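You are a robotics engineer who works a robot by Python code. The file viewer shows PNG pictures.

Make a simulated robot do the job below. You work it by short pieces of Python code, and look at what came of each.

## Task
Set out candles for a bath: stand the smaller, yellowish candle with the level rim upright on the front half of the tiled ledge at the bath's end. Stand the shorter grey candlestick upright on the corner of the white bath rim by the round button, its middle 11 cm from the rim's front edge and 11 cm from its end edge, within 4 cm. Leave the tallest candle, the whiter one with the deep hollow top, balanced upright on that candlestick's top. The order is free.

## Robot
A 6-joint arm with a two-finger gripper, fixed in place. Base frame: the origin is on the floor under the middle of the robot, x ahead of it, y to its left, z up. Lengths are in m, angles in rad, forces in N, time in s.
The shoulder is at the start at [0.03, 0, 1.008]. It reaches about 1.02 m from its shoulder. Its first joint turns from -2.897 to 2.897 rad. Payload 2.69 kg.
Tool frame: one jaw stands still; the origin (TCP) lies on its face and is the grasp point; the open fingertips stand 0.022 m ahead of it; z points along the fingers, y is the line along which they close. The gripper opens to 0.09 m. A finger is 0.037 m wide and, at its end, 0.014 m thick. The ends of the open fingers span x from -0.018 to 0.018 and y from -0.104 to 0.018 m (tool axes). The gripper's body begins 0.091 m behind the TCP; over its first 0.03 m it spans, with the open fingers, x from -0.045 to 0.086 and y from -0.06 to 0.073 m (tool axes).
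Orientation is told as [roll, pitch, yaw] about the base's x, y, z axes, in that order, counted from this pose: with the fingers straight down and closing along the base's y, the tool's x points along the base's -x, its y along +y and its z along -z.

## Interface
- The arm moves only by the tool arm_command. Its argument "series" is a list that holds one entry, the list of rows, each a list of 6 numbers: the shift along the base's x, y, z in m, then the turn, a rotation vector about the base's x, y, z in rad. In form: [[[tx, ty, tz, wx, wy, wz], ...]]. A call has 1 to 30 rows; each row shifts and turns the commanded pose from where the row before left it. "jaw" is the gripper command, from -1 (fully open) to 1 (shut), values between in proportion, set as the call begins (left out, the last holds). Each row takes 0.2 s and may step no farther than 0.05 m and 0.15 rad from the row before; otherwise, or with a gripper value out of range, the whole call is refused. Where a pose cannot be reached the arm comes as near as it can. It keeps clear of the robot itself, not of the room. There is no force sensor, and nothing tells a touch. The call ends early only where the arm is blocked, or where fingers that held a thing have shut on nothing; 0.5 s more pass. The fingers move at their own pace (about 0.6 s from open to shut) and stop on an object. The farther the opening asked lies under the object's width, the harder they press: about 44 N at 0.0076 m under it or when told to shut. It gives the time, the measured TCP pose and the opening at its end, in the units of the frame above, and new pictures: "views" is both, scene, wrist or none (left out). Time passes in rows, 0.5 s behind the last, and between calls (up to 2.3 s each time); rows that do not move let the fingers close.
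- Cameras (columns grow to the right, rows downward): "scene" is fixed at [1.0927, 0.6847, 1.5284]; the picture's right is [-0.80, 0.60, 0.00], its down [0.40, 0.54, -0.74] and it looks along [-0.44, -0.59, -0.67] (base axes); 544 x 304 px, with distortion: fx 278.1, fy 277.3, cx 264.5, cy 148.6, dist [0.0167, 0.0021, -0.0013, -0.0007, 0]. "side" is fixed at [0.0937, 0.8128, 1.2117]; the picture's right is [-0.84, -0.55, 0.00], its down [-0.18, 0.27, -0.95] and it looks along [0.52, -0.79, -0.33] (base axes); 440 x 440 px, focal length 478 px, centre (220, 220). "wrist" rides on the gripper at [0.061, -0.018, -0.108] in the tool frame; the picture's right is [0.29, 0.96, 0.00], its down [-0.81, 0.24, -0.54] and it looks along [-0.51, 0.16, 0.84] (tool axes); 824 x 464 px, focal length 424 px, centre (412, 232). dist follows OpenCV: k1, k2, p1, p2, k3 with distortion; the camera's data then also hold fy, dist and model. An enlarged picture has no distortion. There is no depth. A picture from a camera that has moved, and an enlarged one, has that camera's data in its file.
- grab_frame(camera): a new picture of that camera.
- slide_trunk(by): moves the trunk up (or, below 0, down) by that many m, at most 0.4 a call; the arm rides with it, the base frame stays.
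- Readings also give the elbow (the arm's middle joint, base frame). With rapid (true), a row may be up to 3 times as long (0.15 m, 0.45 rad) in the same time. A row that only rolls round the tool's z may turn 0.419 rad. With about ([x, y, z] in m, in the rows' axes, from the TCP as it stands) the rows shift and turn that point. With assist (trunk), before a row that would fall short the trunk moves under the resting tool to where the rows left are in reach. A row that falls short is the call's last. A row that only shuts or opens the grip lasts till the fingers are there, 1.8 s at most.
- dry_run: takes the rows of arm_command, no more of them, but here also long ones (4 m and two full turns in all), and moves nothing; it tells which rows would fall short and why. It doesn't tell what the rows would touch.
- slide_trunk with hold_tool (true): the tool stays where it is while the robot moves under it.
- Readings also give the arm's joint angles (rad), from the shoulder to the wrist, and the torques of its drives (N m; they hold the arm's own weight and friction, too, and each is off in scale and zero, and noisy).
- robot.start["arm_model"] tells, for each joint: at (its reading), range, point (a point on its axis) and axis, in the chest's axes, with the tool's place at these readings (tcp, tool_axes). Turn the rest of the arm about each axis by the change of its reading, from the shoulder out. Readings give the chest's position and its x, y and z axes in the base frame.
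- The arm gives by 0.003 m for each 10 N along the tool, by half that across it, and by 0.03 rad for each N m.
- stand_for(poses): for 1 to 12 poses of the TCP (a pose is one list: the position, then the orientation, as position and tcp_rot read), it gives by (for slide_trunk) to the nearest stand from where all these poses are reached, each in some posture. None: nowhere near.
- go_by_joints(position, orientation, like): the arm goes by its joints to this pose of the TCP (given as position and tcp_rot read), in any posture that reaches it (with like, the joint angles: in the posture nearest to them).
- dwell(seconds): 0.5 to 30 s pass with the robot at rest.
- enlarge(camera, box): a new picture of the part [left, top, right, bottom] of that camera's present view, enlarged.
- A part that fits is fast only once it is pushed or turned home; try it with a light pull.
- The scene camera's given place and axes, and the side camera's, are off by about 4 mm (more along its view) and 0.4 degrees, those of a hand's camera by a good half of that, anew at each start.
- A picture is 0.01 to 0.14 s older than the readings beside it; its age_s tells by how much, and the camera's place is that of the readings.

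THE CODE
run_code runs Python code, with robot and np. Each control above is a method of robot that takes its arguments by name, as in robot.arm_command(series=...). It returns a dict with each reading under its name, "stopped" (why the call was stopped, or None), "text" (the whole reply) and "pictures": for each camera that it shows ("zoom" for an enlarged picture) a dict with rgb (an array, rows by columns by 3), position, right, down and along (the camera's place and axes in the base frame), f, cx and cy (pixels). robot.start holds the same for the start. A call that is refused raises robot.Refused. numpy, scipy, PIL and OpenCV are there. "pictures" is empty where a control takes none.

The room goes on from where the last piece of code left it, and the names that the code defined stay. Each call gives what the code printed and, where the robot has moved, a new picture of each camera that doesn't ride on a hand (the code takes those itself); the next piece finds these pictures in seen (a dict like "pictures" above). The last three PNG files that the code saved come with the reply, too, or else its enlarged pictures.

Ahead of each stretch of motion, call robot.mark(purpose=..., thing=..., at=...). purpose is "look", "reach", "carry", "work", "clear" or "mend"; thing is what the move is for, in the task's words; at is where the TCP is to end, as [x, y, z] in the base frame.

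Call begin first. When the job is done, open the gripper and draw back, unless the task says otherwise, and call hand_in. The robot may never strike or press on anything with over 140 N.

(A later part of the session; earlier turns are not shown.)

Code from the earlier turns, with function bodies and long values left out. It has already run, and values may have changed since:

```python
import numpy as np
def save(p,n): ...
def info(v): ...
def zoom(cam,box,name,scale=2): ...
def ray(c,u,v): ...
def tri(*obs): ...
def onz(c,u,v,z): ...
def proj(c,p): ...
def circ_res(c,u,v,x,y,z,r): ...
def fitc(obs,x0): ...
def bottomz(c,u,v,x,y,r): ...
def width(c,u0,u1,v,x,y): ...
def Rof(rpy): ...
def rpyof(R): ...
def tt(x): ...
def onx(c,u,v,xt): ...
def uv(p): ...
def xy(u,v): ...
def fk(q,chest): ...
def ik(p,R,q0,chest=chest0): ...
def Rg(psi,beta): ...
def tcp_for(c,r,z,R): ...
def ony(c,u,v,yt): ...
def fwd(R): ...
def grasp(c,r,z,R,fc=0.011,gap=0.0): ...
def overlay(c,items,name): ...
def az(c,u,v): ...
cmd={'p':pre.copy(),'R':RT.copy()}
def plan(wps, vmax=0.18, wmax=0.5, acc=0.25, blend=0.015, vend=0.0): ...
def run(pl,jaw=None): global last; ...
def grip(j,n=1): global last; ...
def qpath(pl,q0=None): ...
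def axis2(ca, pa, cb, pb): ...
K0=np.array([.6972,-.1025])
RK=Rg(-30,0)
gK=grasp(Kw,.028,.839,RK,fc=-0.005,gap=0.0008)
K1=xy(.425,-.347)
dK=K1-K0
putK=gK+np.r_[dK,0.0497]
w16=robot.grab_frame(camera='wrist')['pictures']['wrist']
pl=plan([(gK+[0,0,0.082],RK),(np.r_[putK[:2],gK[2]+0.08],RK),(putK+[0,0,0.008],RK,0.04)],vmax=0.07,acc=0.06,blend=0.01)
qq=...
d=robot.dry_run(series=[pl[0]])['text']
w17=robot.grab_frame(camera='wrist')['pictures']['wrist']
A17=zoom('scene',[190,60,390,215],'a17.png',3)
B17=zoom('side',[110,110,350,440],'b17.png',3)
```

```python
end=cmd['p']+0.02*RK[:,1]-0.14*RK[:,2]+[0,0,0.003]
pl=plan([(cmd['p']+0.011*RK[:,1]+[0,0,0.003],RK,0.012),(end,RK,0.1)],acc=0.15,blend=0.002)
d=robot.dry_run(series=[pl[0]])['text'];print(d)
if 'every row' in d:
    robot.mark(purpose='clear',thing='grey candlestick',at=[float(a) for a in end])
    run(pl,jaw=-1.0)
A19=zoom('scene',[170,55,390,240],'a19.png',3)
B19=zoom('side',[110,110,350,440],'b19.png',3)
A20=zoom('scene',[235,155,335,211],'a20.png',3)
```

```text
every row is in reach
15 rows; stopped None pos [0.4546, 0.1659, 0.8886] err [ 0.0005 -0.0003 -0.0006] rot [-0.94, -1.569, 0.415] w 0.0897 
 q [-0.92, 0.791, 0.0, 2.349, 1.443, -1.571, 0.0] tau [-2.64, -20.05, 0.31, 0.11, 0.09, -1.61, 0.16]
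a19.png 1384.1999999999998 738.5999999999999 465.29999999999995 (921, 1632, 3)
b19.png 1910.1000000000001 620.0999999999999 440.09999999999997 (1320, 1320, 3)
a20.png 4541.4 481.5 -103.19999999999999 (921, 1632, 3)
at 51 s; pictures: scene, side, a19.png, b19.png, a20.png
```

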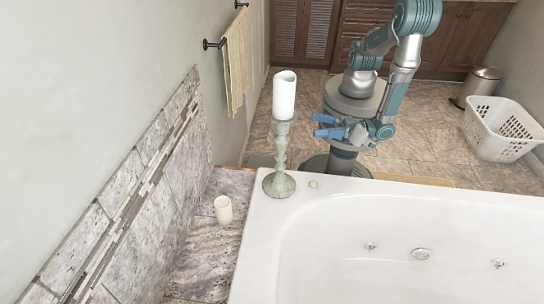

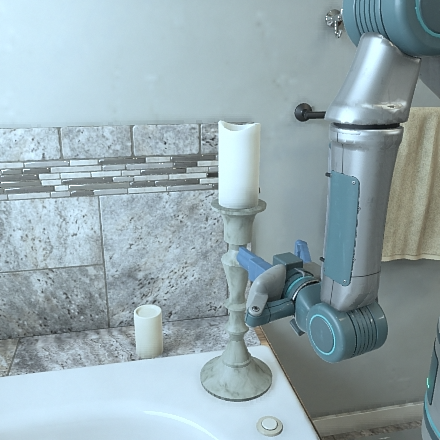

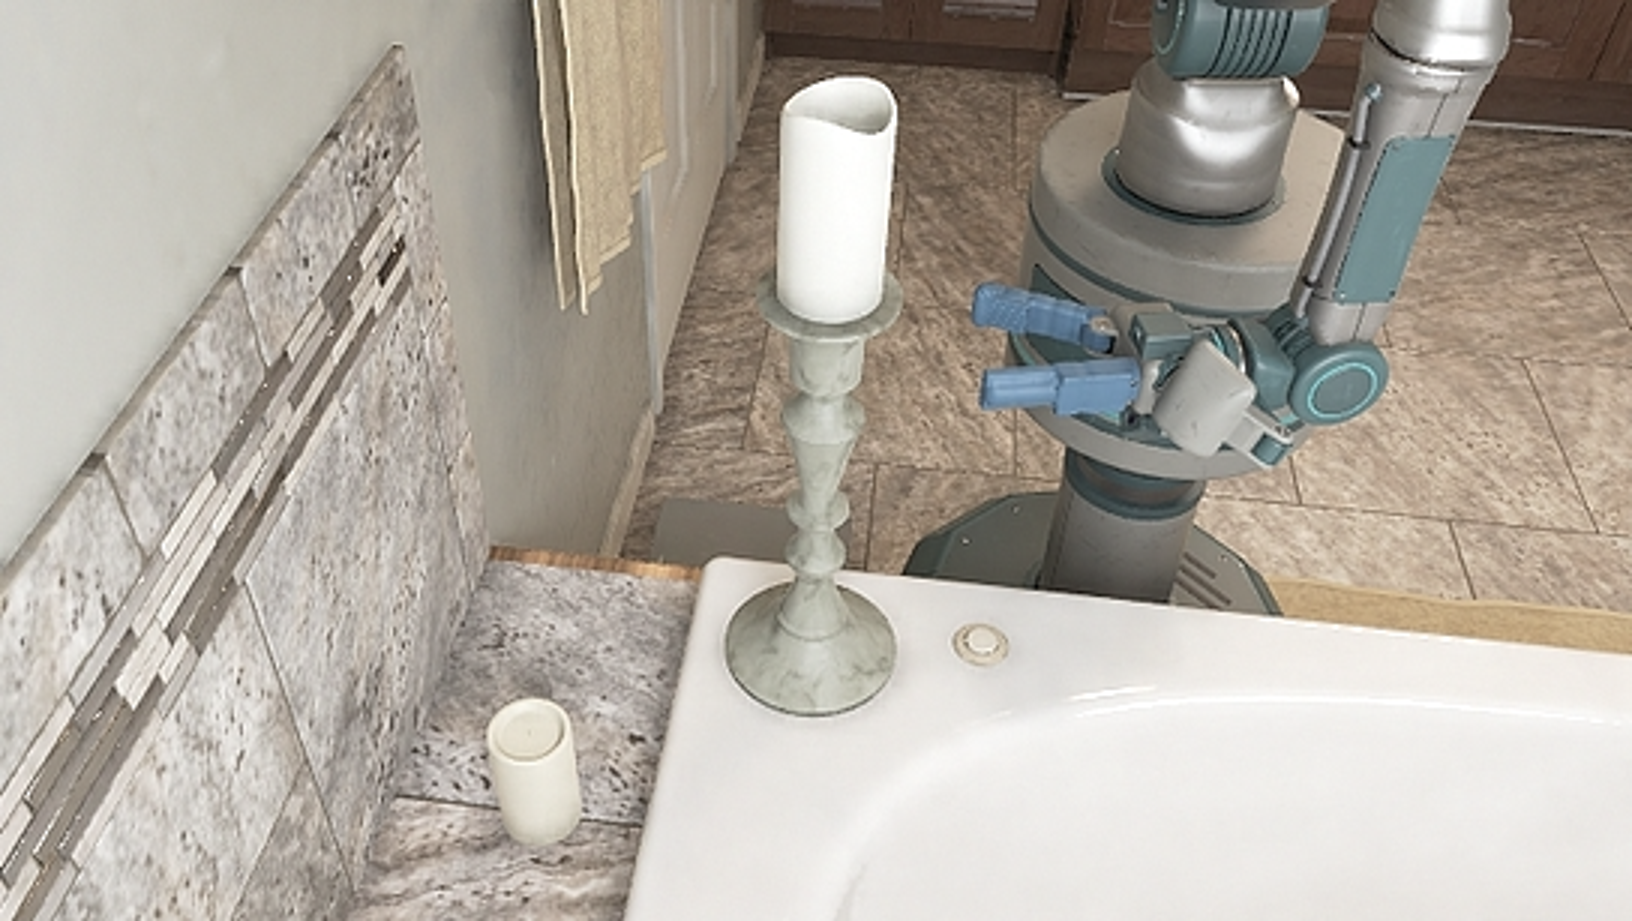

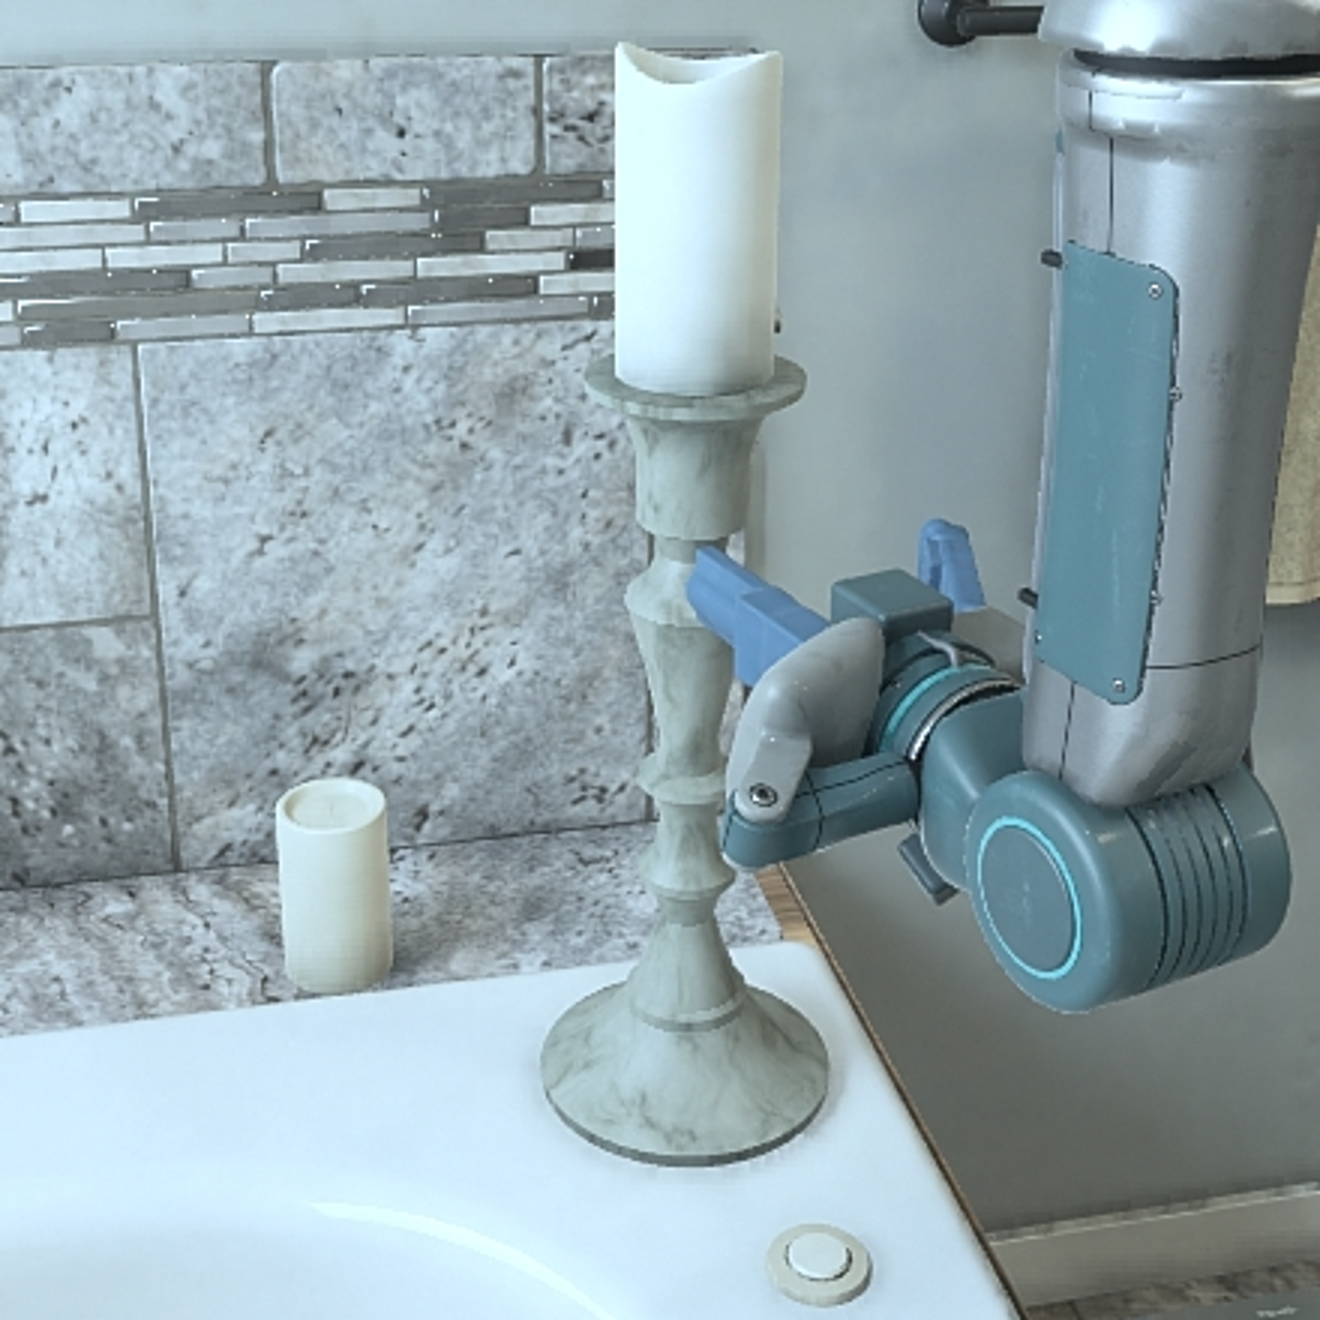

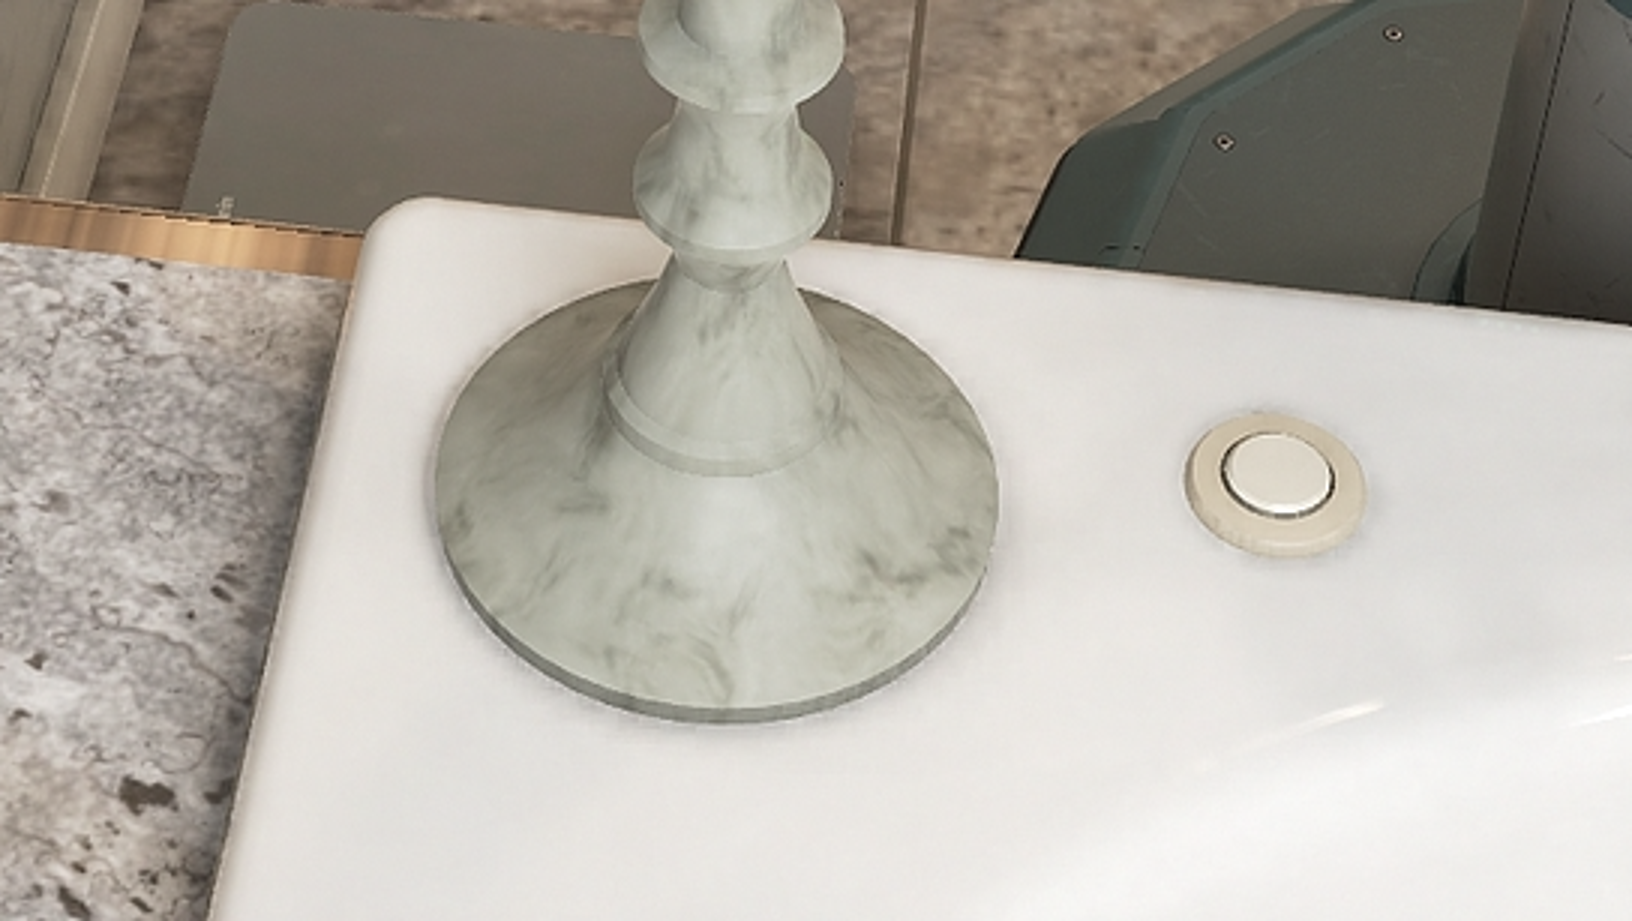

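```python
kb,rb=axis2(A20,[(435,495),(1000,495)],B19,[(541,1072),(830,1075)])
kt,rt=axis2(A19,[(757,295),(903,299)],B19,[(584,380),(807,381)])
tc,rc=axis2(A19,[(777,280),(882,283)],B19,[(616,350),(774,350)])
sc,rs=axis2(A19,[(495,790),(579,780)],B19,[(282,930),(391,930)])
uf=np.mean([uv(onz(A20,u,v,.549))[0] for u,v in [(480,201),(900,246),(1400,299)]])
ve=np.mean([uv(onz(A20,u,v,.549))[1] for u,v in [(350,290),(285,580),(208,915)]])
print('stick foot from front/end edge',uv(kb)[0]-uf,uv(kb)[1]-ve,'top over foot',kt-kb,'candle off centre',tc-kt)
print('small candle',uv(sc),rs,'share of ledge length',(uv(sc)[0]-.30)/1.0)
```

```text
stick foot from front/end edge 0.10761187874580597 0.11467262340452822 top over foot [-0.0009  0.0004] candle off centre [ 0.0007 -0.0005]
small candle [ 0.6023 -0.5551] [0.035  0.0342] share of ledge length 0.3023485858787072
at 51 s; pictures: none, as the robot has not moved
```

Request:
hand_in()

```text
Handed in.
```

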